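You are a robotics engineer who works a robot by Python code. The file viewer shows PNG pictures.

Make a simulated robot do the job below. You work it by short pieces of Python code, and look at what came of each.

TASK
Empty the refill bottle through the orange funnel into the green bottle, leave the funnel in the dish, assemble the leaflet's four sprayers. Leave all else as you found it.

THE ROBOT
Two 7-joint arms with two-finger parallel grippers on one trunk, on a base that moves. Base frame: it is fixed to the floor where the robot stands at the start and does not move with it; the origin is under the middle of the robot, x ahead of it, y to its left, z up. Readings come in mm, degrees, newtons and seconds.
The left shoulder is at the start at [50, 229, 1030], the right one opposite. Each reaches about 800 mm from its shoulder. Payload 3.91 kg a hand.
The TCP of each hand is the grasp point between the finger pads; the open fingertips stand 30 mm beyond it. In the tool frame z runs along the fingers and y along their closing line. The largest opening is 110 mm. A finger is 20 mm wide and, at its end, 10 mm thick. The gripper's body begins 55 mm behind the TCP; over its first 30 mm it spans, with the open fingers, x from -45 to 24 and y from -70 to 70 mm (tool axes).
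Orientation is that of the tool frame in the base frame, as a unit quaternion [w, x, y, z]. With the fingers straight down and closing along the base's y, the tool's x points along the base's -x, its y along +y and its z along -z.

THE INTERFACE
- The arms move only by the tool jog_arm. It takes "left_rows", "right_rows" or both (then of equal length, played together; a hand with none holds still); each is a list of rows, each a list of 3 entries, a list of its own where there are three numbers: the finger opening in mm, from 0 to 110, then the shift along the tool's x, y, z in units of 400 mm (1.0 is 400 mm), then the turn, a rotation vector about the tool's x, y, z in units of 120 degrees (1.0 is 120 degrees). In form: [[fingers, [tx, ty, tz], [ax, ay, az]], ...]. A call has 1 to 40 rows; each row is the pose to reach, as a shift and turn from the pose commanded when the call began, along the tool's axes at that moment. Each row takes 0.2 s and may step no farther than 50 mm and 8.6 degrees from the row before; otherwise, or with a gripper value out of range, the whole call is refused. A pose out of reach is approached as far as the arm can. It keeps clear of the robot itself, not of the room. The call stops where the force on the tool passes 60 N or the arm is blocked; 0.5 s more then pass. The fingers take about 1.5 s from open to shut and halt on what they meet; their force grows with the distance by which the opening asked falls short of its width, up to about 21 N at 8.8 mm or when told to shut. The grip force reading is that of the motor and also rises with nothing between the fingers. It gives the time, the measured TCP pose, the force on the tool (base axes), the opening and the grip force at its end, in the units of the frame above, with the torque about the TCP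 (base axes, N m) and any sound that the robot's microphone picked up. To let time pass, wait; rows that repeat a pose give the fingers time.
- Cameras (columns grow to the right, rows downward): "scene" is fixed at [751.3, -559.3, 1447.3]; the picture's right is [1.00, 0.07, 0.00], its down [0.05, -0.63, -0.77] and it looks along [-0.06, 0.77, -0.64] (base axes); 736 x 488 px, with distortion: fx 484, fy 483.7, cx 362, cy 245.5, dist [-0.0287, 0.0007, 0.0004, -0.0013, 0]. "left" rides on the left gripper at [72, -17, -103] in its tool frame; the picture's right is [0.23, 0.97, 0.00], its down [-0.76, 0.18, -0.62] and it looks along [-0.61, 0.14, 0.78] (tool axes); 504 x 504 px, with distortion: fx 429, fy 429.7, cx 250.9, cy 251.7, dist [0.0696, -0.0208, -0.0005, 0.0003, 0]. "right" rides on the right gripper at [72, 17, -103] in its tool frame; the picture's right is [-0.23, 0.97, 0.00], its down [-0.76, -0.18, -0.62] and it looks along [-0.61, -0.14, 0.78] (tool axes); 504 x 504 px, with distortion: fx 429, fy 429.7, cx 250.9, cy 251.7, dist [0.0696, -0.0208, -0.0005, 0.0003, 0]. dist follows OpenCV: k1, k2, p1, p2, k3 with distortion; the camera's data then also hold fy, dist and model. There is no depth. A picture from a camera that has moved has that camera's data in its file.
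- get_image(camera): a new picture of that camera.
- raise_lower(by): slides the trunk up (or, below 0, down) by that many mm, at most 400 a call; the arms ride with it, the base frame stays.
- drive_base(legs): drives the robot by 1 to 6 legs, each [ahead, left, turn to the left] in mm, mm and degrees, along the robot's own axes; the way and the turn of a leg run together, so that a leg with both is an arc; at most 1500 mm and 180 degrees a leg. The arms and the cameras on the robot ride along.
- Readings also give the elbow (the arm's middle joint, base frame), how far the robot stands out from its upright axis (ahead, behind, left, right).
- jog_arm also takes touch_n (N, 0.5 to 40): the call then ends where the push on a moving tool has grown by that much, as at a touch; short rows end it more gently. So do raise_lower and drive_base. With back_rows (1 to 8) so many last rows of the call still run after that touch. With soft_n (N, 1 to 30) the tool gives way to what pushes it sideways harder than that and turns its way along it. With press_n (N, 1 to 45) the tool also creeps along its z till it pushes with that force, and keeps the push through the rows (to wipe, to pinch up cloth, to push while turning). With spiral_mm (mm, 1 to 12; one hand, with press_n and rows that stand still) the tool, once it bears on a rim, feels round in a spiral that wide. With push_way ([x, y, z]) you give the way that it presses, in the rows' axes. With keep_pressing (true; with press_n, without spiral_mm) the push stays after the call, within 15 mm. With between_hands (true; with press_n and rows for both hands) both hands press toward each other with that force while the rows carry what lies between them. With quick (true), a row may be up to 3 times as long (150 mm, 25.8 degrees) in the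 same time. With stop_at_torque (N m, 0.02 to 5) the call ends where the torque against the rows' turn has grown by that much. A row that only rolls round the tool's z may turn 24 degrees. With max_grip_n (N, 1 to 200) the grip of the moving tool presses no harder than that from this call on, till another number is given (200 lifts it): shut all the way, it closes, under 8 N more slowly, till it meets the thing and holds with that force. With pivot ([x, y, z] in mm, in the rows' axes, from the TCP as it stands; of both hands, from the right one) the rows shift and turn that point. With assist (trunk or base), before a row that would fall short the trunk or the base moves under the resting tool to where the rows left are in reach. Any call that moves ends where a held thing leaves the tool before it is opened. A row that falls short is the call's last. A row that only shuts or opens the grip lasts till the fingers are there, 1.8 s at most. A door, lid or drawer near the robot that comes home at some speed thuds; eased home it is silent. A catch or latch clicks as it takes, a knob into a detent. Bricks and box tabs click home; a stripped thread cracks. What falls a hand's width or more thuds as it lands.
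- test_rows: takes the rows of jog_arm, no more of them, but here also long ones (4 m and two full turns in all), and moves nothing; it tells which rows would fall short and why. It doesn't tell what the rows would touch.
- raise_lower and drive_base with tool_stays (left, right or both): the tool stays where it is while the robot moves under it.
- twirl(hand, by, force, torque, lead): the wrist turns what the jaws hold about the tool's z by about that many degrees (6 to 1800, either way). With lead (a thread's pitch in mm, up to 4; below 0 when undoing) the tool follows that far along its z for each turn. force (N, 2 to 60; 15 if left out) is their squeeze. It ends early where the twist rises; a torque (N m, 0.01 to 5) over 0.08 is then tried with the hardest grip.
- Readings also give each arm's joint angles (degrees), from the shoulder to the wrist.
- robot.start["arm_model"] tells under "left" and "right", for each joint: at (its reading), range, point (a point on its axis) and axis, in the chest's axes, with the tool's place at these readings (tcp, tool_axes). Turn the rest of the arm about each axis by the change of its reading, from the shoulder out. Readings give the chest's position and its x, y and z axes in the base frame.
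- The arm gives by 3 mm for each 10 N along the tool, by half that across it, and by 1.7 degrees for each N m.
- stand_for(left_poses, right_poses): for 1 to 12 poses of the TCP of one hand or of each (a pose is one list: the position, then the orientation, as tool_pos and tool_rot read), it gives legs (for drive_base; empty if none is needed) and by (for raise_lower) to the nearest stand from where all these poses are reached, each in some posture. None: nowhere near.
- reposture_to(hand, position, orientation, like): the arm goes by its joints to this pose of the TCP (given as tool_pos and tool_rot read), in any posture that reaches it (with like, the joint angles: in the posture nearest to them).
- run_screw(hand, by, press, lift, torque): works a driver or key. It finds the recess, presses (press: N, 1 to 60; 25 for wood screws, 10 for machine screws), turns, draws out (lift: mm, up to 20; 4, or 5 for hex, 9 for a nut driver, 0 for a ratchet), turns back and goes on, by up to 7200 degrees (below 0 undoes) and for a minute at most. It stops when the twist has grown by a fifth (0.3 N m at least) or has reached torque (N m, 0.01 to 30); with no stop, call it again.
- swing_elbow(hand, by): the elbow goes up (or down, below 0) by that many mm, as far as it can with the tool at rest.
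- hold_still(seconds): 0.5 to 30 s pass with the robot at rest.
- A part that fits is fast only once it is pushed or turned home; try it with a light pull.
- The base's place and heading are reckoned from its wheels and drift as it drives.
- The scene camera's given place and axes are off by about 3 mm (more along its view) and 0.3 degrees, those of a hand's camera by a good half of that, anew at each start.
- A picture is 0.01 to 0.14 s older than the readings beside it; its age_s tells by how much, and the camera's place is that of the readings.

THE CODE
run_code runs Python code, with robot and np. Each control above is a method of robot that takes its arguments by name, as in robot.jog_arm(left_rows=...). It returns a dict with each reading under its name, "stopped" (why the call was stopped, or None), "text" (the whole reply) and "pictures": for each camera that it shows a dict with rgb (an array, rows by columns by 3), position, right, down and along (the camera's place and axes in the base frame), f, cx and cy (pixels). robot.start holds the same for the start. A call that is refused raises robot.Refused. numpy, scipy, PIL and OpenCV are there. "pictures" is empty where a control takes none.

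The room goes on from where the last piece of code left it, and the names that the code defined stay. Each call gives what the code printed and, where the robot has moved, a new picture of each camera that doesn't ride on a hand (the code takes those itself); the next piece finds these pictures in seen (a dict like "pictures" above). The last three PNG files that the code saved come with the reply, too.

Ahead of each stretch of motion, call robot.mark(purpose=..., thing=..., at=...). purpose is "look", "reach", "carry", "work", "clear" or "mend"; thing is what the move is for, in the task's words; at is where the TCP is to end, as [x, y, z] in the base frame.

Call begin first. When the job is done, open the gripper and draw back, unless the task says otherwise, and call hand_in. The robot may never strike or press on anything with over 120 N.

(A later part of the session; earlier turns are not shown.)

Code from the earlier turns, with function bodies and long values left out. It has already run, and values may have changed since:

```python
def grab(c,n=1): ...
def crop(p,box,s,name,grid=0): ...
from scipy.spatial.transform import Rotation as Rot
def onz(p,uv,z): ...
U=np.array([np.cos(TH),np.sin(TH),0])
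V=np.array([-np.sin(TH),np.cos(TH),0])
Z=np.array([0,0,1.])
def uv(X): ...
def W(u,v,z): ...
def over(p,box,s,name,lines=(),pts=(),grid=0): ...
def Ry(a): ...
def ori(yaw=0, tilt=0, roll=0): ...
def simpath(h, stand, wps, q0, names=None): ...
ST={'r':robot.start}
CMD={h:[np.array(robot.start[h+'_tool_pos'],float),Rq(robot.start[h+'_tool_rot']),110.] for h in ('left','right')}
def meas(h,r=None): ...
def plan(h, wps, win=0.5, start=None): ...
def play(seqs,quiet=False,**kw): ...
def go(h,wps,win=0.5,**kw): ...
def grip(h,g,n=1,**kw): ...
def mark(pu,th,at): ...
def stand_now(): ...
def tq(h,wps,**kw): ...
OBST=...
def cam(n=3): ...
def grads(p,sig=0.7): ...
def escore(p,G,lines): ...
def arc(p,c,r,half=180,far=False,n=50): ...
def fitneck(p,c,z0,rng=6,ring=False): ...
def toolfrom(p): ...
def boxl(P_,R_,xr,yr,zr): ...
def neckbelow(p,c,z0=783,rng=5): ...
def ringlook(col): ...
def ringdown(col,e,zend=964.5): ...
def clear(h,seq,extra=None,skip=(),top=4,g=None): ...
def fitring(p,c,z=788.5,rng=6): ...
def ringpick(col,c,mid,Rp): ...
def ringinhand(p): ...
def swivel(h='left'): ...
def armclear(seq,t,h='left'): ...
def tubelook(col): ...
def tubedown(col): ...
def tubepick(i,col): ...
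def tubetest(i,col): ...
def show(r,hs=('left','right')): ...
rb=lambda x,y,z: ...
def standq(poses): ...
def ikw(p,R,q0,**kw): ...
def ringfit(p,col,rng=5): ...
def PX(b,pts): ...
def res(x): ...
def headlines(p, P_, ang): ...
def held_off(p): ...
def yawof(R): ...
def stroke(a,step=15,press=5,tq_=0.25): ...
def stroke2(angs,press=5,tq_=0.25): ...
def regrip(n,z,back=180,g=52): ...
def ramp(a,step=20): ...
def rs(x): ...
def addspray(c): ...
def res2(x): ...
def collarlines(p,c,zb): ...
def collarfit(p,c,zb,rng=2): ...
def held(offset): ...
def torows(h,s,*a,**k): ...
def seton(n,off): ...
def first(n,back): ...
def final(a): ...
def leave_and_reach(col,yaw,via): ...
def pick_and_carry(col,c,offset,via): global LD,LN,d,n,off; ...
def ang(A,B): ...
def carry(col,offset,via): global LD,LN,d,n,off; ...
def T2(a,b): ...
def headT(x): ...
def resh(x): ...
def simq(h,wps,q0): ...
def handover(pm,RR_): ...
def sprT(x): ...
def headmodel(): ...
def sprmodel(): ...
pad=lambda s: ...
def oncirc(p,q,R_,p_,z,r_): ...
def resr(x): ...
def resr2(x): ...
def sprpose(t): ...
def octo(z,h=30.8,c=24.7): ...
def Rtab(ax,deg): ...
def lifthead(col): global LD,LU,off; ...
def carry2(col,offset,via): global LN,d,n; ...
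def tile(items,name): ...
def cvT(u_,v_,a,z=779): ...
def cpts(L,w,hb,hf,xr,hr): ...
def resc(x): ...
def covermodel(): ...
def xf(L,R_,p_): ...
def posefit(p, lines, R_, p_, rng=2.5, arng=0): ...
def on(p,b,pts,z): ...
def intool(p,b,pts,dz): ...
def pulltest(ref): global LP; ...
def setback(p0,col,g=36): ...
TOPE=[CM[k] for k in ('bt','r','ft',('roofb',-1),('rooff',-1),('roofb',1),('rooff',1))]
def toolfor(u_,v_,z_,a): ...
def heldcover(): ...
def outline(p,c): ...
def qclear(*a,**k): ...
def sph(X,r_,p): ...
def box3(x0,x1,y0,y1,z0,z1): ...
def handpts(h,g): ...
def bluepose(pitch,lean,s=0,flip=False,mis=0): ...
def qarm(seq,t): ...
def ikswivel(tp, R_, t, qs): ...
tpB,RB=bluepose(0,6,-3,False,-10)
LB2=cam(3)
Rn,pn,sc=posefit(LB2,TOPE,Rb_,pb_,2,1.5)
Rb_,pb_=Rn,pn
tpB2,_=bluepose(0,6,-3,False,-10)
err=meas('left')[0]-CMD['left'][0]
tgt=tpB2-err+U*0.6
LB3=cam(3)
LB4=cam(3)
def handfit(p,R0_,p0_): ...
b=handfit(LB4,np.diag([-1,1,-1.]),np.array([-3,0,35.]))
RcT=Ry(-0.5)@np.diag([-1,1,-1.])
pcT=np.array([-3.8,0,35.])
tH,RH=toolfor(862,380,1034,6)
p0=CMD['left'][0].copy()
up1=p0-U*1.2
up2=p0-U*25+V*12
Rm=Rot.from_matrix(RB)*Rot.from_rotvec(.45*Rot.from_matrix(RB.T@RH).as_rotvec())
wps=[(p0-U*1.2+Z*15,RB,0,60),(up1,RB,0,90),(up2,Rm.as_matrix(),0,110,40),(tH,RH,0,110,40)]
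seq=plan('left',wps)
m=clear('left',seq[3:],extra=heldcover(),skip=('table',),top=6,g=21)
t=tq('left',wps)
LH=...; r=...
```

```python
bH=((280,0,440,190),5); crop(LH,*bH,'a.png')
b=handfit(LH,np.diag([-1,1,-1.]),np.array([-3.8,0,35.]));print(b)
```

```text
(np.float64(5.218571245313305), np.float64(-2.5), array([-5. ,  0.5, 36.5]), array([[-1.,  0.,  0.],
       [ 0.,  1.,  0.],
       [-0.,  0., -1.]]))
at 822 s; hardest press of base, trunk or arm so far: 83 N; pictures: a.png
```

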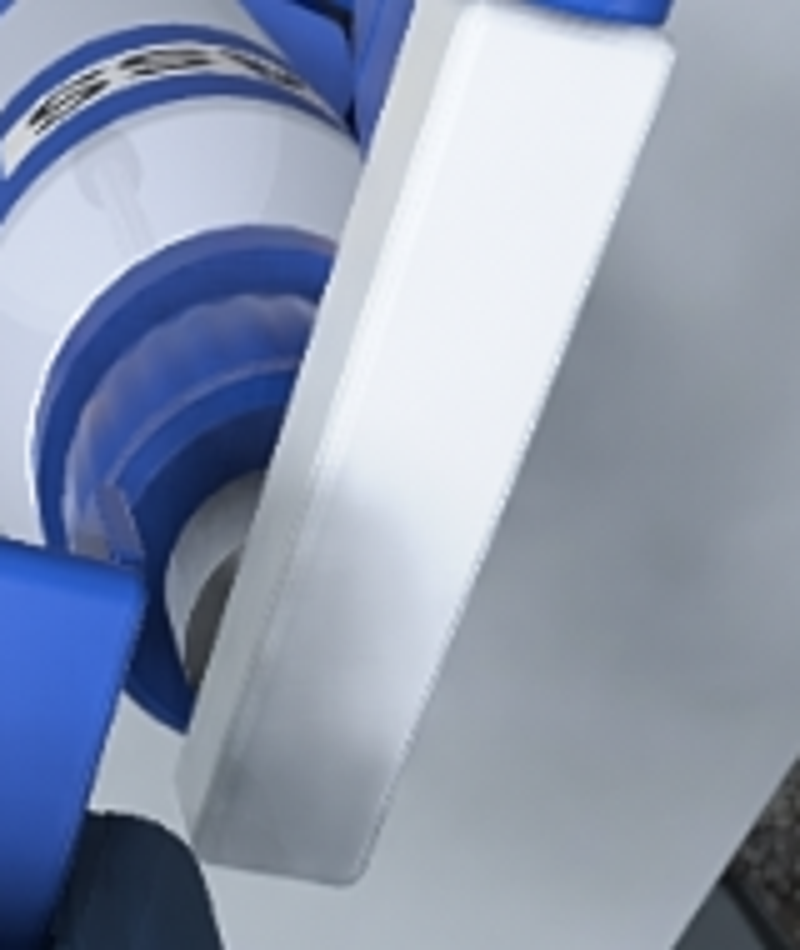

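```python
far=on(LH,bH,[(675,55),(602,252),(530,440),(452,640),(368,862)],1000.5); print(far.round(1))
near=on(LH,bH,[(448,25),(375,280),(310,490),(202,845)],1000.5); print(near.round(1))
nb=on(LH,bH,[(415,2),(328,280),(260,500),(178,770)],986); print(nb.round(1))
bk=on(LH,bH,[(210,863),(345,886)],1000.5); fr=on(LH,bH,[(475,3),(660,32)],1000.5); print(bk.round(1),fr.round(1))
for A in (far,near,nb):
    c=np.polyfit(A[:,0]-833,A[:,1],1); print(np.degrees(np.arctan(c[0])),c[1])
# subpixel edge of the far side
g=LH['rgb'].astype(float).mean(2); E=[]
from scipy.ndimage import map_coordinates
for y in np.arange(15,125,8):
    x0=280+(675+(368-675)*((y+.5)*5-55)/(862-55))/5-.5; xs=np.arange(x0-3,x0+3,.1); v_=map_coordinates(g,[xs*0+y,xs],order=3); k=np.argmin(np.diff(v_)); E.append(uv(onz(LH,(xs[k]+.05,y),1000.5))[:2])
E=np.array(E); c=np.polyfit(E[:,0]-833,E[:,1],1); print('far',np.degrees(np.arctan(c[0])),c[1])
over(LH,(190,60,340,300),4,'a.png',lines=xf(TOPE,LH['R']@RcT,LH['P']+LH['R']@pcT))
```

```text
[[798.  418.8]
 [810.3 420.8]
 [823.5 422.8]
 [839.4 425. ]
 [859.4 428. ]]
[[801.4 403.2]
 [817.2 406.1]
 [832.3 408.6]
 [862.6 413.6]]
[[801.8 404.1]
 [820.7 406.9]
 [838.  409.4]
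 [862.6 413.1]]
[[864.  415. ]
 [862.2 427.2]] [[799.7 404.3]
 [797.2 417.1]]
8.445164104901137 424.128053692163
9.58399546566463 408.64962370766494
8.424361301965291 408.7065150928493
far 8.299038022696628 424.1574694560581
at 822 s; hardest press of base, trunk or arm so far: 83 N; pictures: a.png
```

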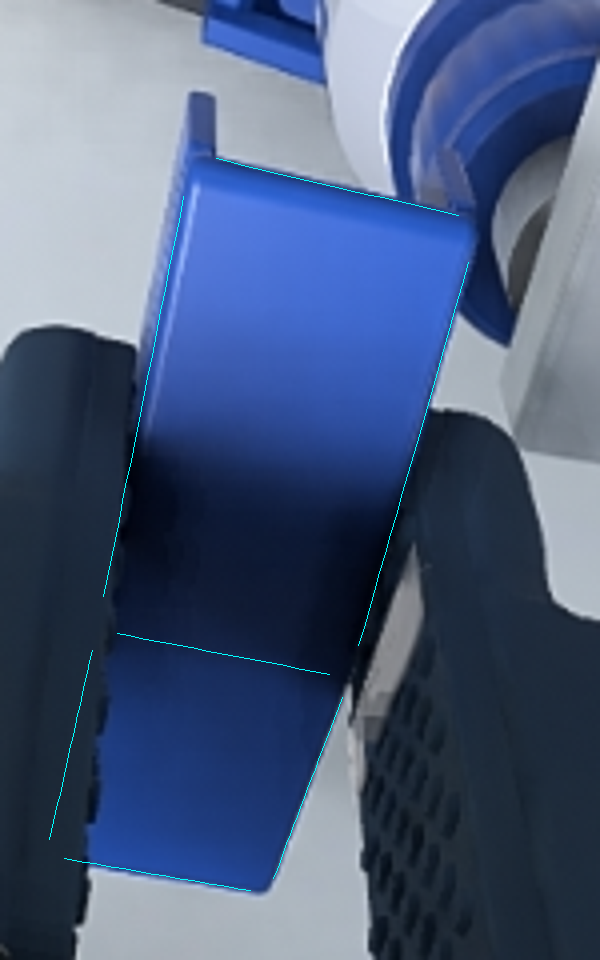

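```python
aB=8.4; dB=np.array([np.cos(np.radians(aB)),np.sin(np.radians(aB))]); colB=np.array([863.1,420.9])-16*dB; cB=colB-13.9*dB; print(colB,cB)
RcT=Ry(-1.0)@np.diag([-1,1,-1.]); pcT=np.array([-4.1,0.1,35.2])
t1,R1=toolfor(*cB,1024,aB); t2,_=toolfor(*cB,1008,aB)
err=meas('left')[0]-CMD['left'][0]; print(err.round(1))
r=go('left',[(t1-err,R1,0,70),(t2-err,R1,0,45)],win=0.35)
LH2=cam(4)
print('cover at',uv(LH2['P']+LH2['R']@pcT).round(1))
Rh,ph=cvT(*colB,aB,942.5)
over(LH2,(150,0,370,300),3,'a.png',lines=xf(headmodel(),Rh,ph))
bH2=((190,0,340,140),6); crop(LH2,*bH2,'b.png')
S=grab('scene',4); crop(S,(345,55,425,125),10,'c.png')
```

```text
[847.3 418.6] [833.5 416.5]
[-1.1 -0.5 -0.3]
left uvz [ 830.9  415.7 1044. ] cmd-err [-0.3 -0.5  0.4] 0.5 deg gap 21.0 gf 21.1 F [-0.3  0.2  0.9] T [-0.01, -0.02, -0.01] q [ 120.   73. -122.  116.   98.  -84.   92.] elb [ 784.  716. 1262.]
t 827.0 stopped: None | left joints allow a turn about the tool's z of: [260.0, -80.0] / hardest press of base, trunk or arm so far: 83 N / stops so far: 1
   chest z 1216.5 right q [ 47.  97. -63. 132.]
cover at [ 833.6  417.2 1008.3]
at 829 s; hardest press of base, trunk or arm so far: 83 N; pictures: scene, a.png, b.png, c.png
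```

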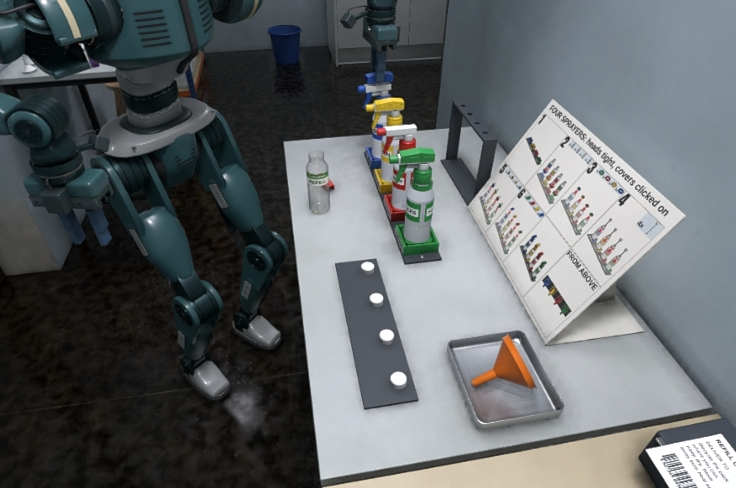

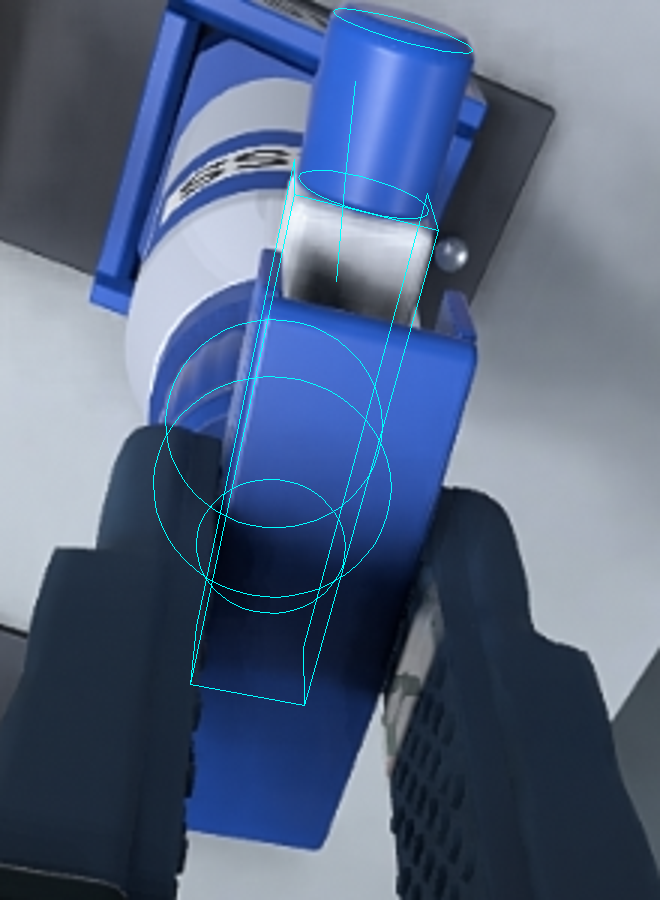

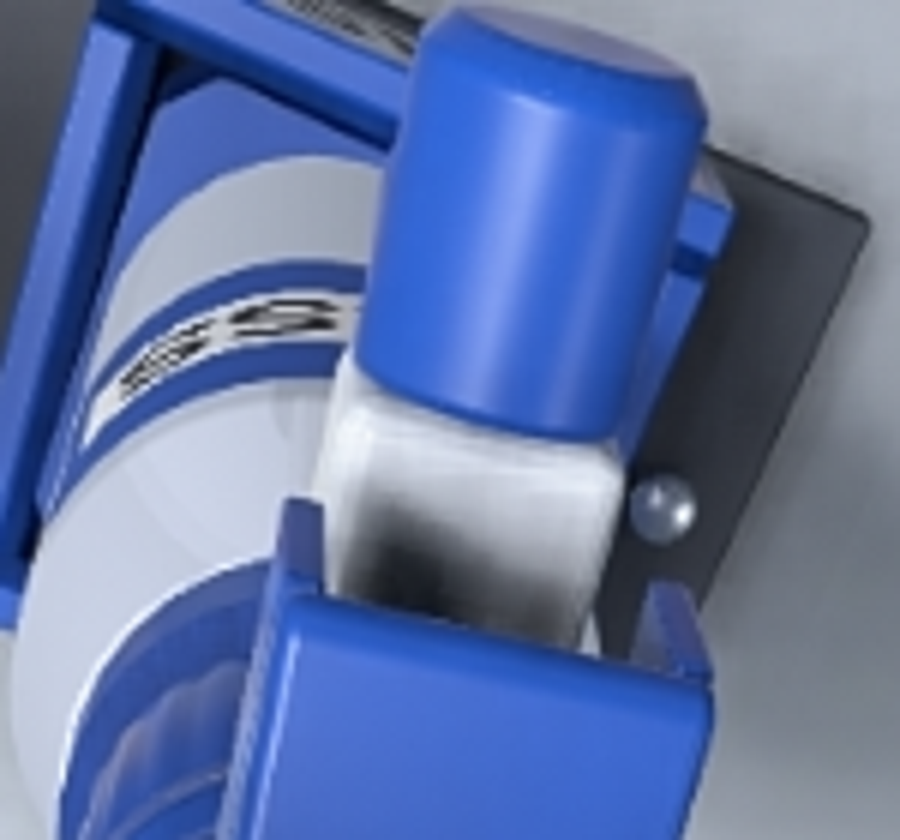

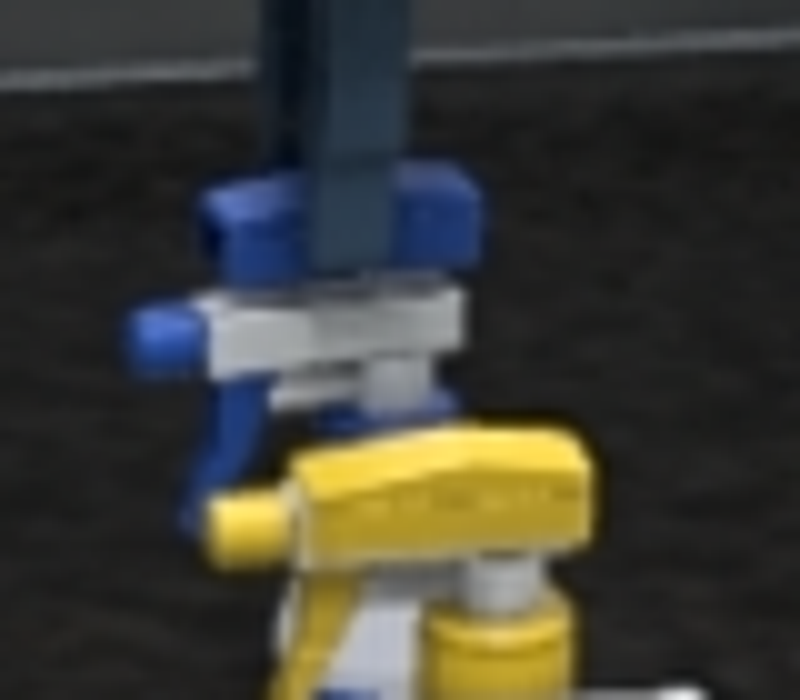

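```python
def cl(A): 
    d=A-colB; return np.c_[d@dB,d@np.array([-dB[1],dB[0]])].round(2).tolist()
print('body right',cl(on(LH2,bH2,[(622,485),(582,645)],1000.3)))
print('body left bottom',cl(on(LH2,bH2,[(338,370),(311,490)],986)))
print('body front',cl(on(LH2,bH2,[(370,400),(600,448)],1000.3)))
print('walls',cl(on(LH2,bH2,[(286,499),(323,505),(651,584),(690,592)],1008.3)))
print('nozzle',cl(on(LH2,bH2,[(385,180),(355,350),(703,140),(618,420)],993)))
```

```text
body right [[-48.55, 7.59], [-39.83, 7.85]]
body left bottom [[-47.37, -8.02], [-40.57, -8.15]]
body front [[-49.68, -6.76], [-50.1, 5.89]]
walls [[-46.03, -10.42], [-46.17, -8.5], [-46.15, 9.21], [-46.2, 11.34]]
nozzle [[-58.63, -7.97], [-50.22, -7.68], [-64.15, 7.97], [-50.0, 7.55]]
at 829 s; hardest press of base, trunk or arm so far: 83 N; pictures: none, as the robot has not moved
```

```python
lat=-dB[1]*U+dB[0]*V; fwd=dB[0]*U+dB[1]*V
p0=CMD['left'][0].copy(); c_=p0-0.55*lat-0.4*fwd
mark('work','blue cover',c_-Z*19)
r=go('left',[(c_-Z*3,None,0,14),(c_-Z*29,None,0,14)],win=0.1,touch_n=12)
print('heard',r.get('heard'))
LH3=cam(4); print('cover at',uv(LH3['P']+LH3['R']@pcT).round(1))
crop(LH3,(150,0,370,330),3,'a.png'); S=grab('scene',4); crop(S,(345,55,425,125),10,'c.png')
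```

```text
left uvz [ 830.9  416.  1024.4] cmd-err [-0.   0.5  9.8] 0.5 deg gap 20.7 gf 21.0 F [-0.5  1.2  1.1] T [0.05, -0.07, 0.03] q [ 118.   72. -122.  116.   96.  -82.   93.] elb [ 786.  712. 1258.]
t 831.6 stopped: stopped in row 11 (left hand): the force on the tool changed by as much as was asked; the commanded pose now lies on the row's line, as far along as the tool got | left joints allow a turn about the tool's z of: [260.0, -80.0] / heard: snap / hardest press of base, trunk or arm so far: 83 N / stops so far: 1 / stopped in row 11 (left hand): the force on the tool changed by as much as was asked; the commanded pose now lies on the row's line, as far along as the tool got
   chest z 1216.7 right q [ 47.  97. -63. 132.]
heard snap
cover at [834.4 416.6 989. ]
at 833 s; hardest press of base, trunk or arm so far: 83 N; pictures: scene, a.png, c.png
```

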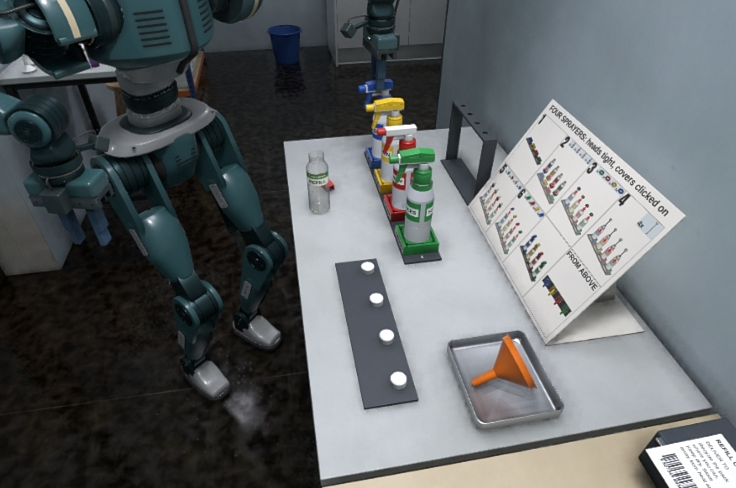

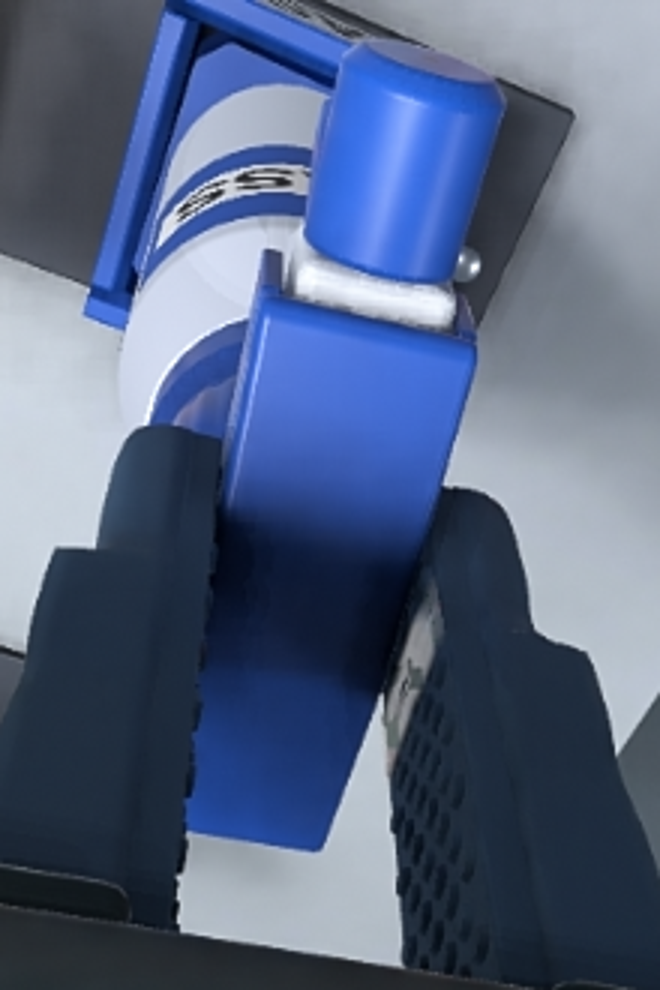

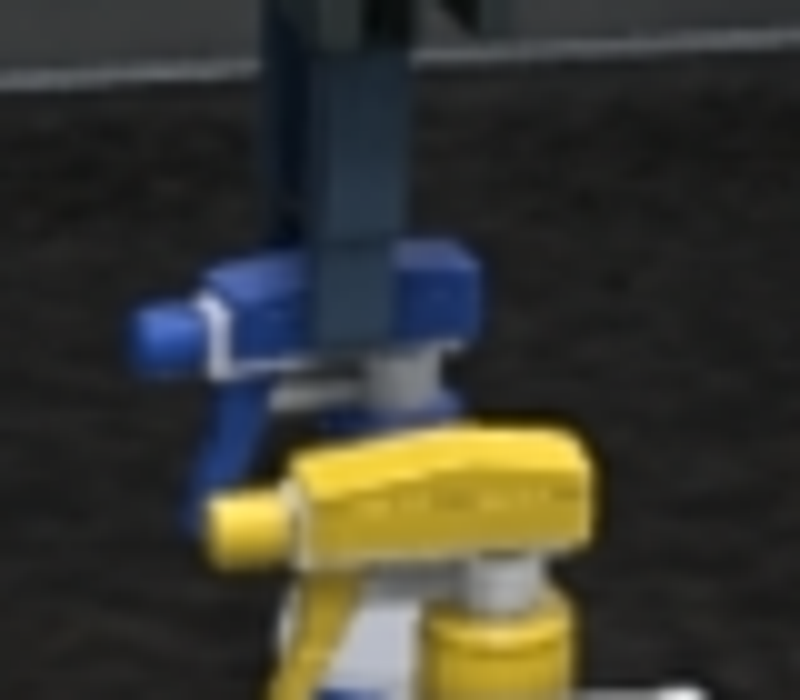

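```python
p0=pulltest(LH3)
```

```text
left uvz [ 830.5  415.5 1029.8] cmd-err [-0.4 -0.5 -0.6] 0.7 deg gap 20.7 gf 20.9 F [ 1.4 -0.1 -1.4] T [0.09, -0.17, 0.02] q [ 118.   73. -122.  116.   96.  -82.   93.] elb [ 785.  707. 1258.]
t 836.9 stopped: None | left joints allow a turn about the tool's z of: [260.0, -80.0] / hardest press of base, trunk or arm so far: 83 N / stops so far: 1
   chest z 1216.8 right q [ 47.  97. -63. 132.]
rose [0.2 0.1 5.4]
at 838 s; hardest press of base, trunk or arm so far: 83 N; pictures: scene, a.png
```

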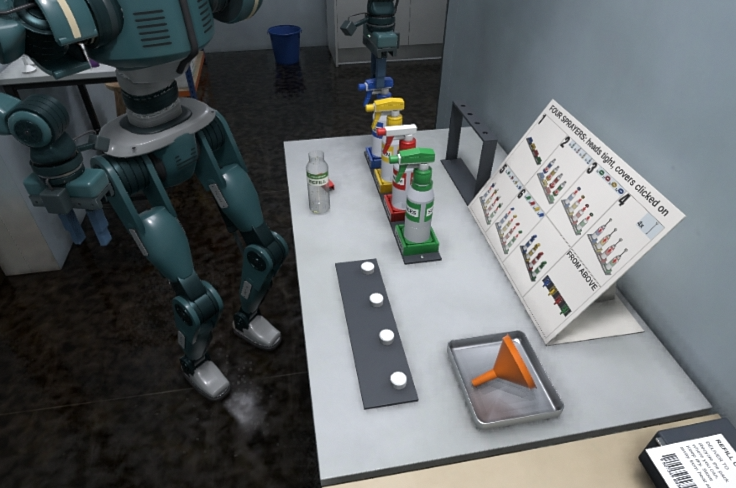

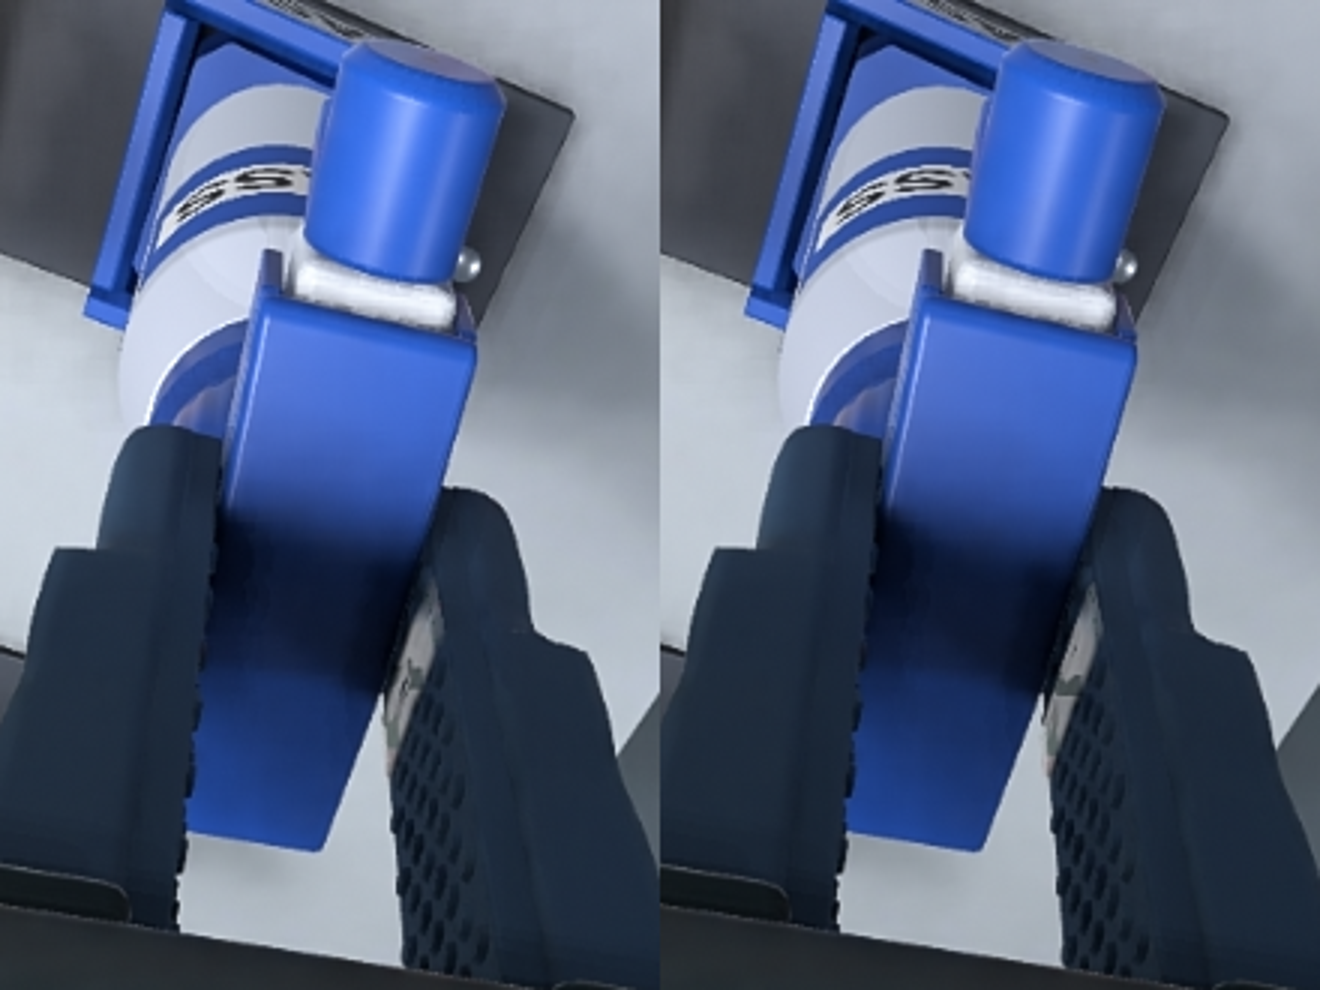

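```python
setback(p0,'blue')
OBST['blueH']=('b',780.5,867,402,432,1011)
Rr_,pr_=cvT(670.5,328.5,112)
RR=ori(-68); tR=W(670.5,328.5,812.5)
p0=CMD['left'][0].copy()
wps=[(p0+Z*55,None,36,120),(W(730,365,1062),ori(-35),36,170,40),(W(680,335,975),ori(-62),36,170,40),(tR+Z*80,RR,36,150,40),(tR+Z*48,RR,36,90)]
seq=plan('left',wps); print(len(seq)); clear('left',seq[3:],top=6); armclear(seq,swivel()); print(tq('left',wps))
simpath('left',stand_now(),[(w[0],w[1] if w[1] is not None else CMD['left'][1]) for w in wps]+[(tR,RR)],ST['r']['left_joint angles'])
S=grab('scene',4); over(S,(290,140,350,220),10,'a.png',lines=xf(TOPE,Rr_,pr_))
```

```text
left uvz [ 829.4  414.9 1024.1] cmd-err [-1.5 -1.1 -1.1] 0.5 deg gap 36.1 gf 0.1 F [ 0.1 -0.   0.9] T [0.0, -0.02, -0.03] q [ 117.   73. -122.  116.   96.  -82.   93.] elb [ 789.  708. 1258.]
t 842.2 stopped: None | left joints allow a turn about the tool's z of: [260.0, -80.0] / hardest press of base, trunk or arm so far: 83 N / stops so far: 1
   chest z 1216.8 right q [ 47.  97. -63. 132.]
19
clear [('refill', (26, 15, [-34.0, -8.0, -72.0])), ('blueH', (28, 4, [-5.0, 24.0, 25.0])), ('yellowH', (51, 10, [-19.0, 53.0, -60.0])), ('table', (52, 15, [-5.0, 24.0, 25.0])), ('blueN', (73, 0, [-5.0, 24.0, 25.0])), ('yellow', (93, 15, [-19.0, 53.0, -60.0]))]
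arm clear at swivel 80 (61, 'blueH', 18, 45, array([ 817.,  564., 1168.]))
(19, 'every row is in reach')
  0 err 0 worst 0 [ 109.   74. -101.  115.   98.  -94.   94.] elb [ 787.  712. 1247.] wr [ 833.  416. 1270.]
  1 err 0 worst 0 [104.  63. -99. 128.  98. -89.  74.] elb [ 808.  655. 1253.] wr [ 730.  365. 1252.]
  2 err 0 worst 0 [  89.   52. -100.  130.   82.  -82.   60.] elb [ 821.  597. 1210.] wr [ 680.  335. 1165.]
  3 err 0 worst 0 [ 73.  49. -99. 124.  68. -79.  55.] elb [ 814.  584. 1149.] wr [ 671.  329. 1082.]
  4 err 0 worst 0 [ 67.  48. -98. 121.  63. -77.  54.] elb [ 808.  585. 1126.] wr [ 671.  329. 1050.]
  5 err 0 worst 0 [ 57.  46. -95. 115.  56. -75.  51.] elb [ 795.  587. 1092.] wr [ 671.  329. 1002.]
at 843 s; hardest press of base, trunk or arm so far: 83 N; pictures: scene, a.png
```

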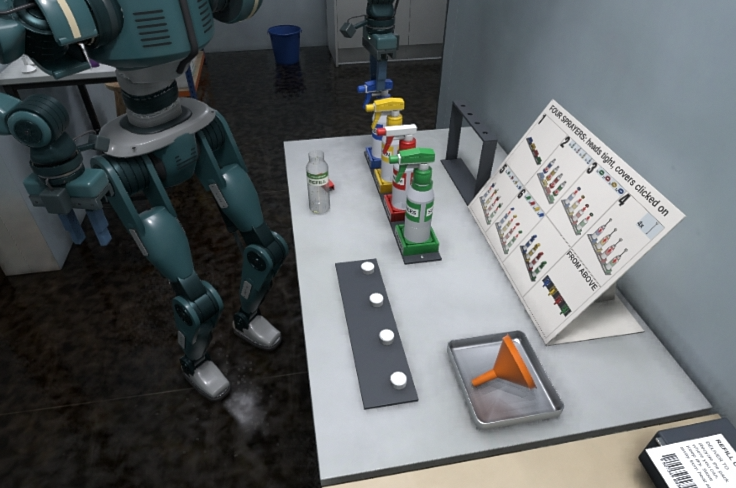

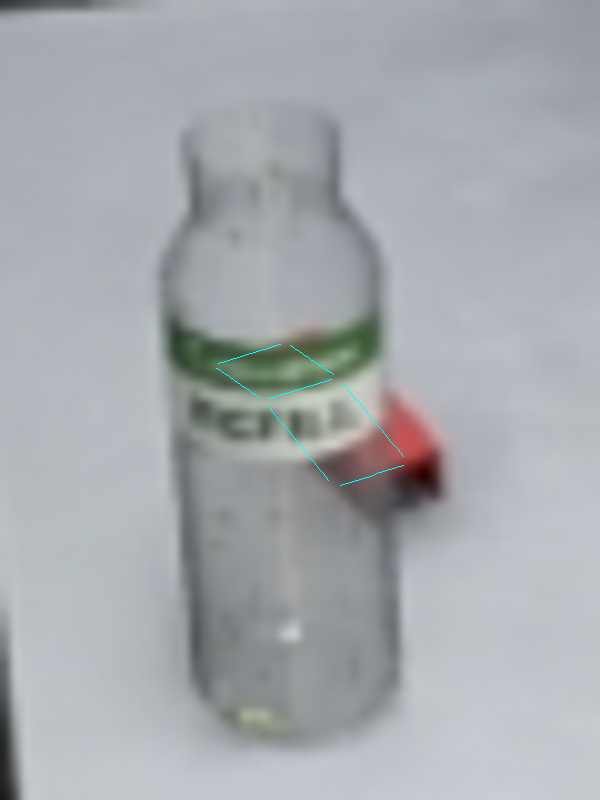

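```python
tR=W(674,331,812.5)
wps=[(p0+Z*58,None,36,120),(W(730,365,1066),ori(-35),36,170,40),(W(682,338,975),ori(-62),36,170,40),(tR+Z*85,RR,36,150,40),(tR+Z*50,RR,36,90)]
seq=plan('left',wps)
play({'left':seq[:3]},quiet=True) if False else None
mark('reach','red cover',tR)
r=go('left',wps); print(swivel())
LR=cam(3)
Rr_,pr_,sc=posefit(LR,TOPE,*cvT(674,331,112),8,4); print(uv(pr_),np.degrees(np.arctan2(Rr_[:,0]@V,Rr_[:,0]@U)),sc)
over(LR,(0,0,504,504),2,'a.png',lines=xf(TOPE,Rr_,pr_))
```

```text
left uvz [671.4 333.2 863.3] cmd-err [-2.6  2.2  0.8] 0.9 deg gap 36.1 gf 0.0 F [ 0.2 -0.  -0.4] T [-0.01, 0.02, 0.0] q [  91.   42. -127.  122.   71.  -59.   61.] elb [ 822.  543. 1212.]
t 847.4 stopped: None | left joints allow a turn about the tool's z of: [240.0, -120.0] / hardest press of base, trunk or arm so far: 83 N / stops so far: 1
   chest z 1217.7 right q [ 47.  96. -64. 132.]
68.7287203956483
[681.9 328.8 779. ] 112.90000000000002 6.617313765361041
at 848 s; hardest press of base, trunk or arm so far: 83 N; pictures: scene, a.png
```

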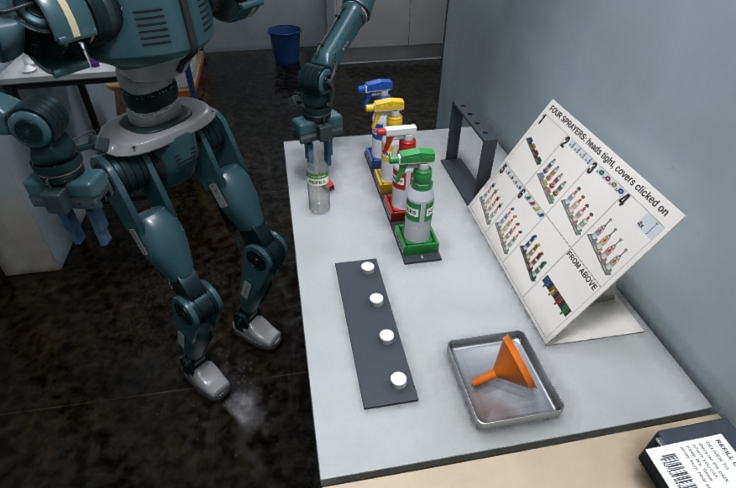

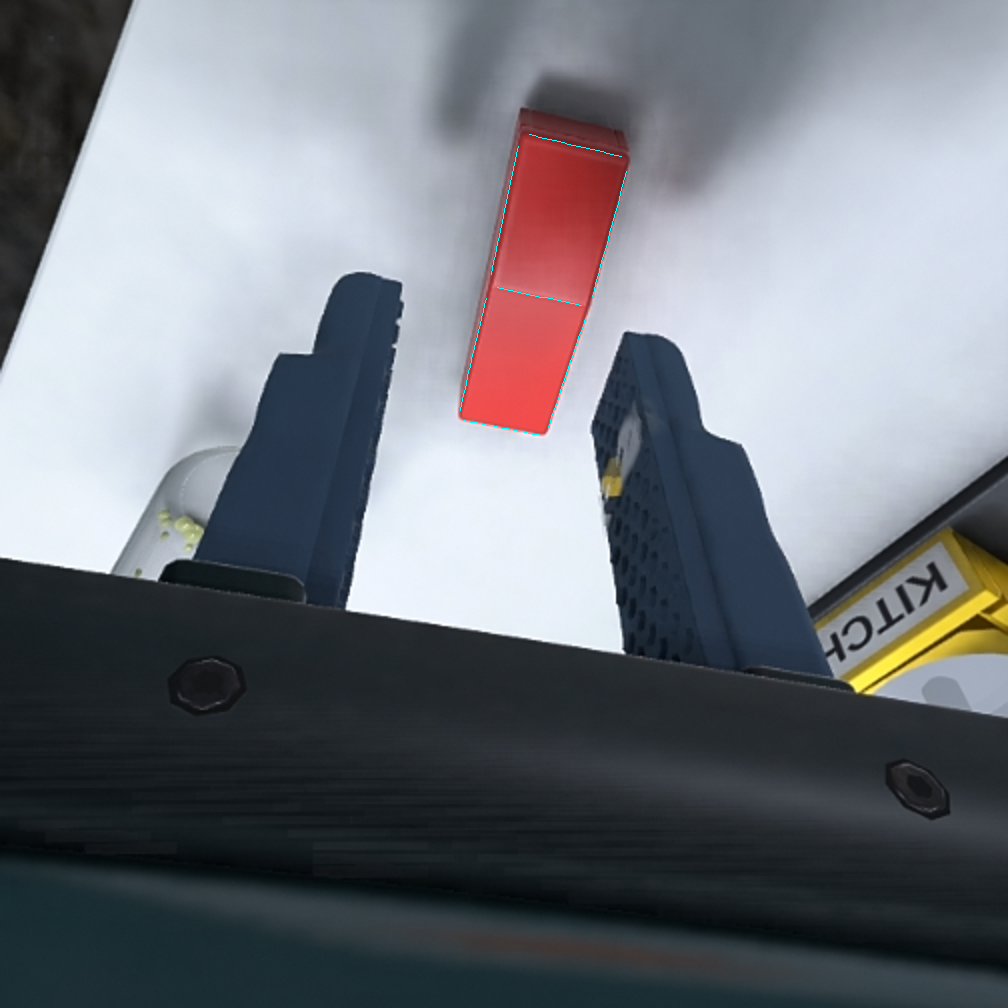

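```python
RR=ori(112.9-180); tR=pr_+Z*33.5
err=meas('left')[0]-CMD['left'][0]; print(err.round(1)); err=err*np.array([.8,.8,0])
wps=[(tR-err+Z*32,RR,36,60),(tR-err,RR,36,45)]
seq=plan('left',wps,0.3); clear('left',seq,top=4,skip=('table',)); armclear(seq,swivel())
r=go('left',wps,win=0.3)
L1=cam(2); print('off',(L1['P']-tR).round(1))
r=grip('left',0)
L2=cam(4)
print((L2['R'].T@Rr_).round(2),(L2['R'].T@(pr_-L2['P'])).round(1))
b=handfit(L2,np.diag([1,-1,-1.]),(L2['R'].T@(pr_-L2['P']))*[1,0,1]);print(b)
over(L2,(100,60,400,330),3,'a.png',lines=xf(TOPE,L2['R']@b[3],L2['P']+L2['R']@b[2]))
```

```text
[-3.   1.5  0.8]
clear [('refill', (26, 6, [-19.0, -53.0, -60.0])), ('yellowH', (41, 6, [-19.0, 53.0, -60.0])), ('blueH', (60, 2, [19.0, 53.0, -60.0])), ('yellow', (80, 6, [-19.0, 53.0, -60.0]))]
arm clear at swivel 69 (37, 'blueH', 6, 36, array([ 817.,  533., 1177.]))
left uvz [681.5 326.7 813.8] cmd-err [-2.4 -0.4  1.3] 0.9 deg gap 36.1 gf 0.0 F [-0.   0.2 -0.1] T [0.03, 0.0, 0.02] q [  82.   40. -124.  114.   66.  -57.   59.] elb [ 815.  542. 1171.]
t 852.9 stopped: None | left joints allow a turn about the tool's z of: [240.0, -120.0] / hardest press of base, trunk or arm so far: 83 N / stops so far: 1
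   chest z 1217.1 right q [ 49.  96. -65. 132.]
off [ 1.  -1.6  0.5]
left uvz [681.8 326.6 814. ] cmd-err [-2.1 -0.4  1.5] 0.9 deg gap 20.9 gf 20.9 F [0.6 0.6 0.2] T [0.0, 0.0, -0.02] q [  82.   40. -124.  114.   66.  -57.   59.] elb [ 815.  542. 1171.]
t 853.8 stopped: None | left joints allow a turn about the tool's z of: [240.0, -120.0] / hardest press of base, trunk or arm so far: 83 N / stops so far: 1
   chest z 1217.1 right q [ 49.  96. -65. 132.]
[[ 1. -0. -0.]
 [-0. -1. -0.]
 [-0.  0. -1.]] [ 2.1  0.5 34.2]
(np.float64(4.435170938725381), np.float64(-2.0), array([ 2.8, -0.2, 33.7]), array([[ 1.,  0.,  0.],
       [ 0., -1.,  0.],
       [ 0.,  0., -1.]]))
at 855 s; hardest press of base, trunk or arm so far: 83 N; pictures: scene, a.png
```

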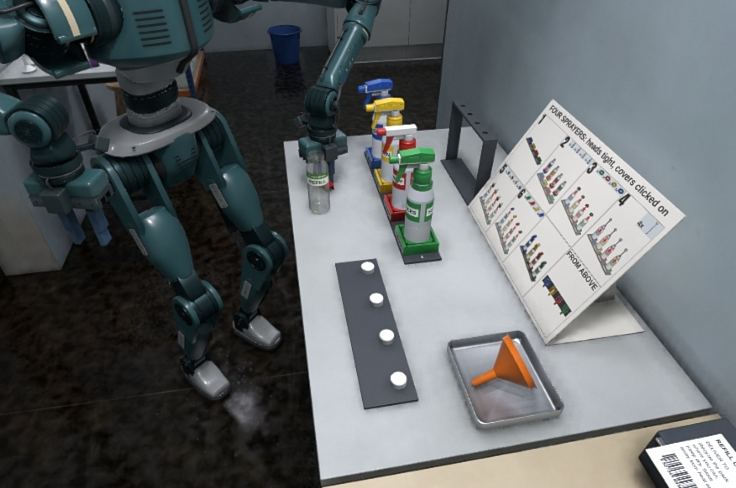

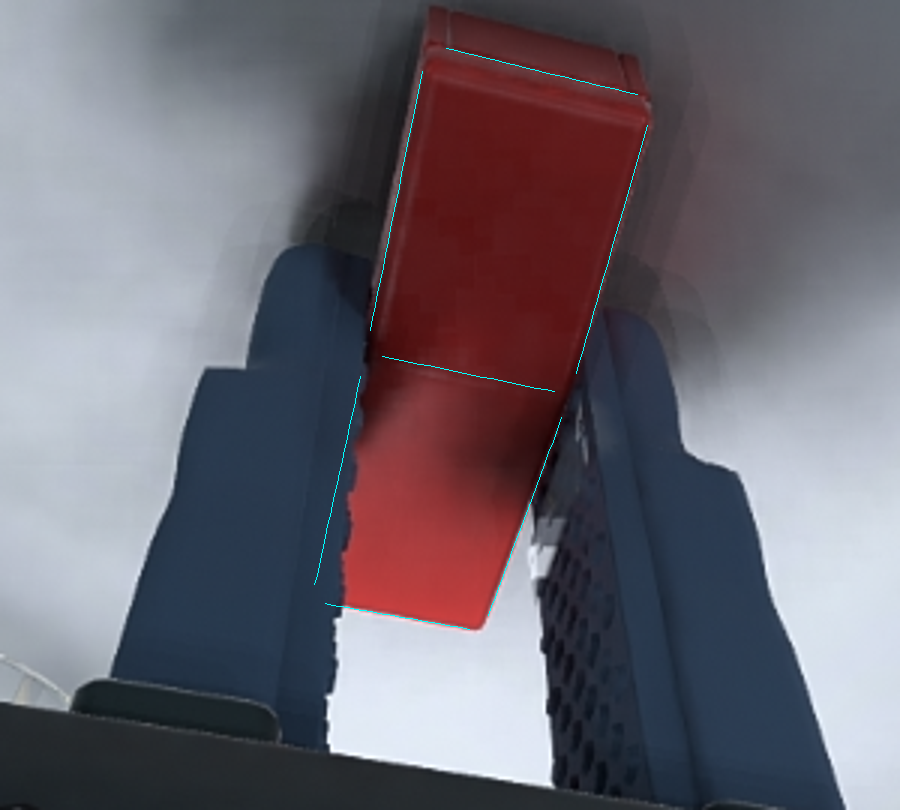

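```python
M_=L2['R'].T@Rr_; pit=np.degrees(np.arctan2(-M_[2,0],M_[0,0])); print('pitch',pit)
RcT=Ry(pit)@np.diag([1,-1,-1.]); pcT=np.array([2.2,0,34.2])
tH,RH=toolfor(811,223,1036,1.5); print(uv(tH),yawof(RH))
p0=CMD['left'][0].copy(); R0c=CMD['left'][1]
wps=[(p0+Z*20,R0c,0,80),(p0+Z*110+U*4+V*3,R0c,0,150),(W(700,310,1035),ori(-112),0,150,42),(W(745,272,1072),ori(-148),0,150,42),(tH,RH,0,120,42)]
seq=plan('left',wps); print(len(seq))
m=clear('left',seq,extra=heldcover(),skip=('table',),top=6,g=21); armclear(seq,70); t=tq('left',wps); print(t)
simpath('left',stand_now(),[(w[0],w[1]) for w in wps]+[toolfor(836,181,989,1.5)],ST['r']['left_joint angles'])
if m>=18 and 'every row' in t[1]:
    mark('carry','red cover',toolfor(836,181,989.5,1.5)[0])
    r=go('left',wps)
    LH=cam(4)
    Rh,ph=cvT(850,181,1.5,942.5)
    over(LH,(0,0,504,504),2,'a.png',lines=xf(headmodel(),Rh,ph)+xf(TOPE,LH['R']@RcT,LH['P']+LH['R']@pcT))
    bH=((280,0,440,190),5); crop(LH,*bH,'b.png')
```

```text
pitch 0.09646352877335897
[ 808.9  222.9 1070.2] -178.5000192487839
21
clear [('yellowH', (22, 15, [26.0, 0.0, 25.0])), ('refill', (26, 1, [-19.0, -53.0, -60.0])), ('redH', (38, 20, [-22.0, 0.0, 25.0])), ('blueH', (55, 5, [19.0, 53.0, -60.0])), ('redN', (63, 20, [26.0, 0.0, 25.0])), ('yellowN', (71, 17, [26.0, 0.0, 25.0]))]
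arm clear at swivel 70 (38, 'blueH', 0, 36, array([ 817.,  537., 1175.]))
(21, 'every row is in reach')
  0 err 0 worst 0 [  72.   46. -108.  116.   63.  -69.   54.] elb [ 813.  572. 1140.] wr [ 684.  327. 1023.]
  1 err 0 worst 0 [ 75.  51. -95. 125.  72. -82.  52.] elb [ 817.  597. 1161.] wr [ 688.  330. 1112.]
  2 err 0 worst 0 [ 97.  50. -97. 124.  93. -86.   6.] elb [ 822.  584. 1242.] wr [ 700.  310. 1225.]
  3 err 0 worst 0 [104.  45. -99. 110. 100. -88. -40.] elb [ 818.  564. 1271.] wr [ 745.  272. 1262.]
  4 err 0 worst 0 [ 102.   38. -100.   90.  100.  -88.  -84.] elb [ 815.  523. 1267.] wr [ 809.  223. 1260.]
  5 err 0 worst 0 [ 95.  30. -98.  76.  96. -85. -90.] elb [ 808.  480. 1237.] wr [ 834.  181. 1213.]
left uvz [ 808.6  223.9 1071.3] cmd-err [-0.3  1.   1.1] 0.5 deg gap 20.9 gf 20.6 F [-0.3  0.9  0.5] T [0.0, -0.02, 0.02] q [ 106.   38. -104.   90.  103.  -86.  -85.] elb [ 813.  523. 1279.]
t 862.3 stopped: None | left joints allow a turn about the tool's z of: [80.0, -270.0] / hardest press of base, trunk or arm so far: 83 N / stops so far: 1
   chest z 1214.4 right q [ 49.  97. -65. 132.]
at 863 s; hardest press of base, trunk or arm so far: 83 N; pictures: scene, a.png, b.png
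```

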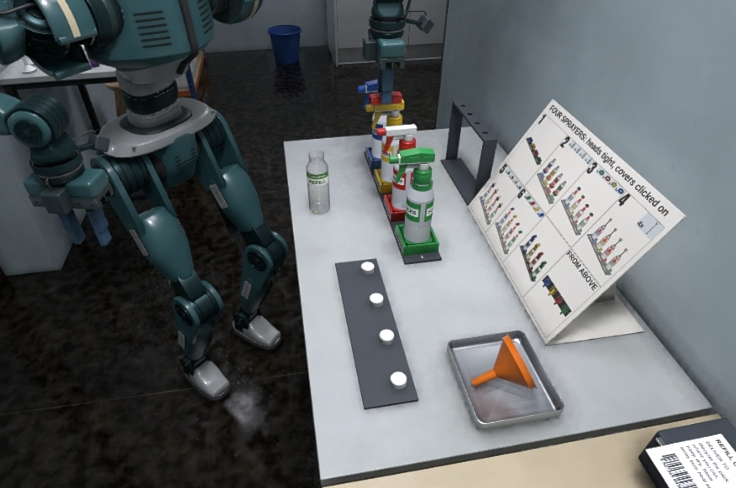

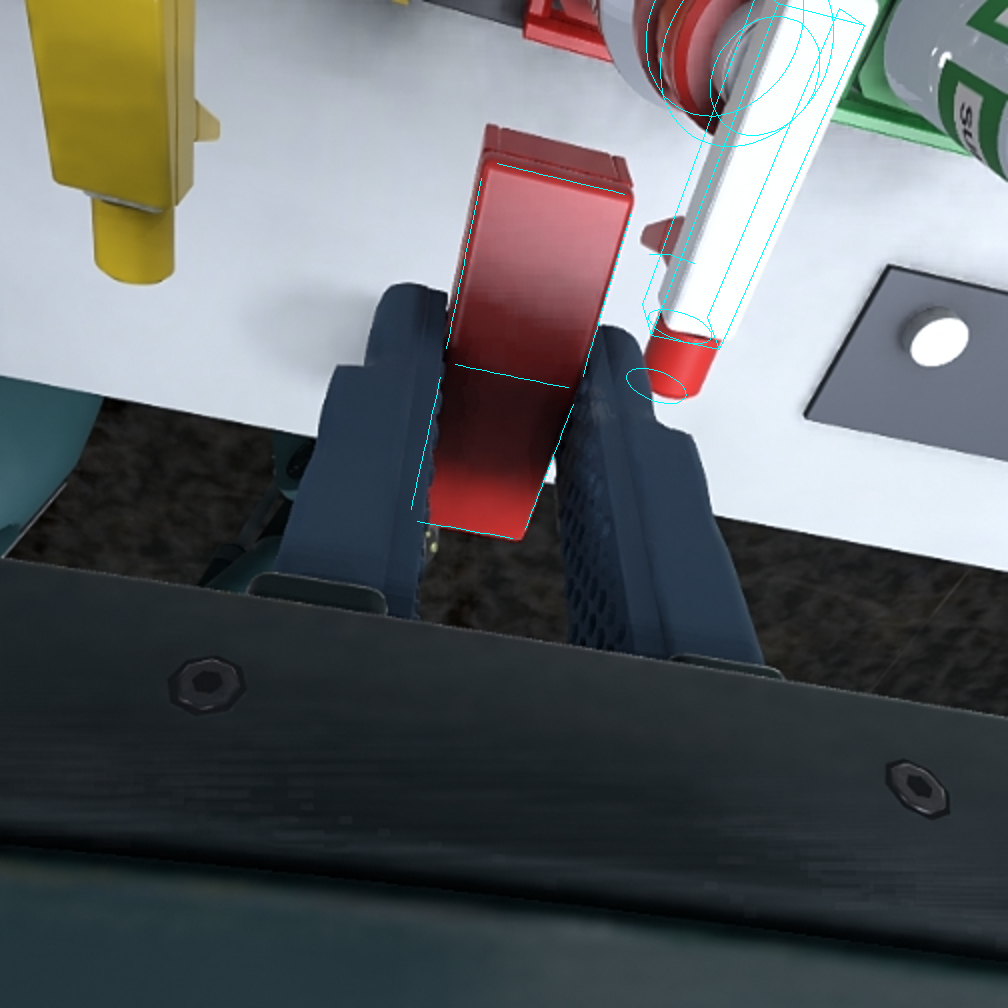

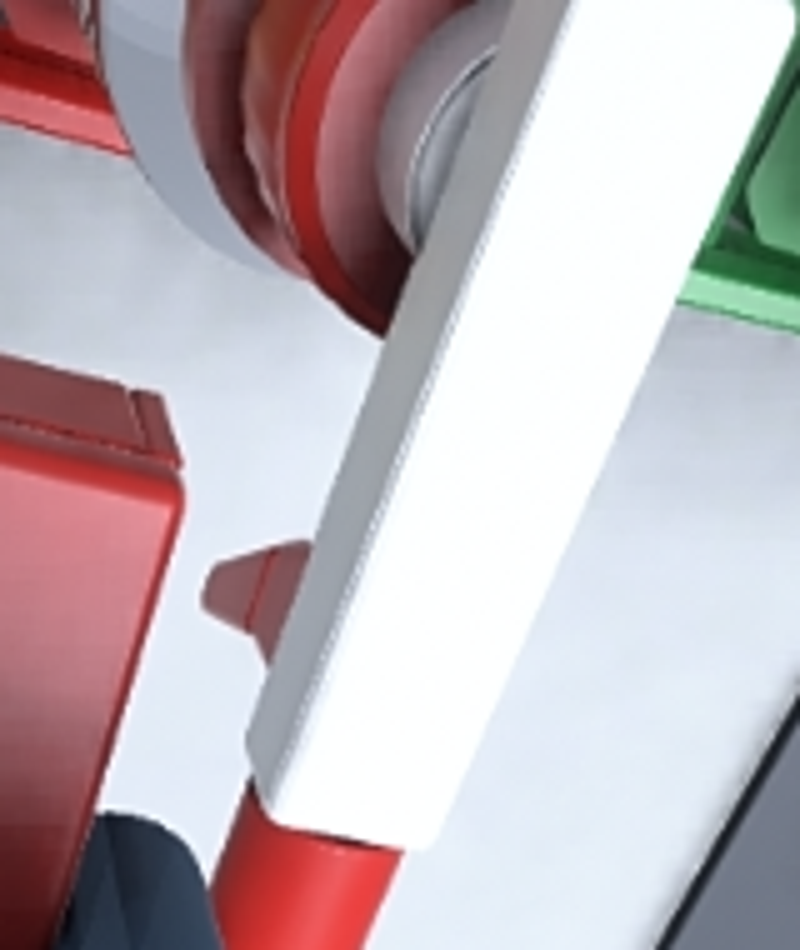

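```python
far=on(LH,bH,[(796,35),(733,185),(680,298),(560,565),(436,835)],1000.5); print(far.round(1))
near=on(LH,bH,[(568,2),(480,255),(385,520),(272,810)],1000.5); print(near.round(1))
nb=on(LH,bH,[(513,2),(420,250),(385,338),(313,545),(247,740)],986); print(nb.round(1))
bk=on(LH,bH,[(785,3)],1000.5); fr=on(LH,bH,[(280,825),(425,851)],1000.5); print(bk.round(1),fr.round(1))
for A in (far,near,nb):
    c=np.polyfit(A[:,0]-836,A[:,1],1); print(np.degrees(np.arctan(c[0])),c[1])
```

```text
[[866.3 172. ]
 [857.  171.4]
 [849.3 171.3]
 [829.  170.6]
 [804.5 170.1]]
[[864.5 188.1]
 [848.5 186.9]
 [829.  185.7]
 [803.2 184.9]]
[[862.2 187.4]
 [845.1 187. ]
 [838.4 187. ]
 [821.2 186.1]
 [802.8 184.9]]
[[867.8 173.8]] [[802.1 183.7]
 [802.8 170.4]]
1.6865837952935605 170.95319419205515
2.9386432109409384 186.39344322959448
2.406672980029305 186.55730952113365
at 863 s; hardest press of base, trunk or arm so far: 83 N; pictures: none, as the robot has not moved
```

```python
aB=2.2; dB=np.array([np.cos(np.radians(aB)),np.sin(np.radians(aB))]); colB=np.array([851.7,179.3]); cB=colB-14.0*dB; print(colB,cB)
t1,R1=toolfor(*cB,1024,aB); t2,_=toolfor(*cB,1008,aB)
err=(meas('left')[0]-CMD['left'][0])*.5; print(err.round(1))
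r=go('left',[(t1-err,R1,0,70),(t2-err,R1,0,45)],win=0.35)
LH2=cam(4)
print('cover at',uv(LH2['P']+LH2['R']@pcT).round(1))
Rh,ph=cvT(*colB,aB,942.5)
over(LH2,(150,0,370,330),3,'a.png',lines=xf(headmodel(),Rh,ph))
bH2=((200,0,350,140),6); crop(LH2,*bH2,'b.png')
S=grab('scene',4); crop(S,(360,95,440,165),10,'c.png')
```

```text
[851.7 179.3] [837.7 178.8]
[-0.3  0.4  0.5]
left uvz [ 835.4  179.7 1041. ] cmd-err [-0.3  1.5 -0.7] 0.9 deg gap 20.9 gf 20.5 F [-0.6 -0.8  0. ] T [0.01, 0.02, 0.01] q [ 100.   29. -105.   74.  102.  -83.  -91.] elb [ 804.  476. 1263.]
t 868.2 stopped: None | left joints allow a turn about the tool's z of: [80.0, -270.0] / hardest press of base, trunk or arm so far: 83 N / stops so far: 1
   chest z 1216.2 right q [ 49.  96. -65. 132.]
cover at [ 837.3  178.9 1007.3]
at 870 s; hardest press of base, trunk or arm so far: 83 N; pictures: scene, a.png, b.png, c.png
```

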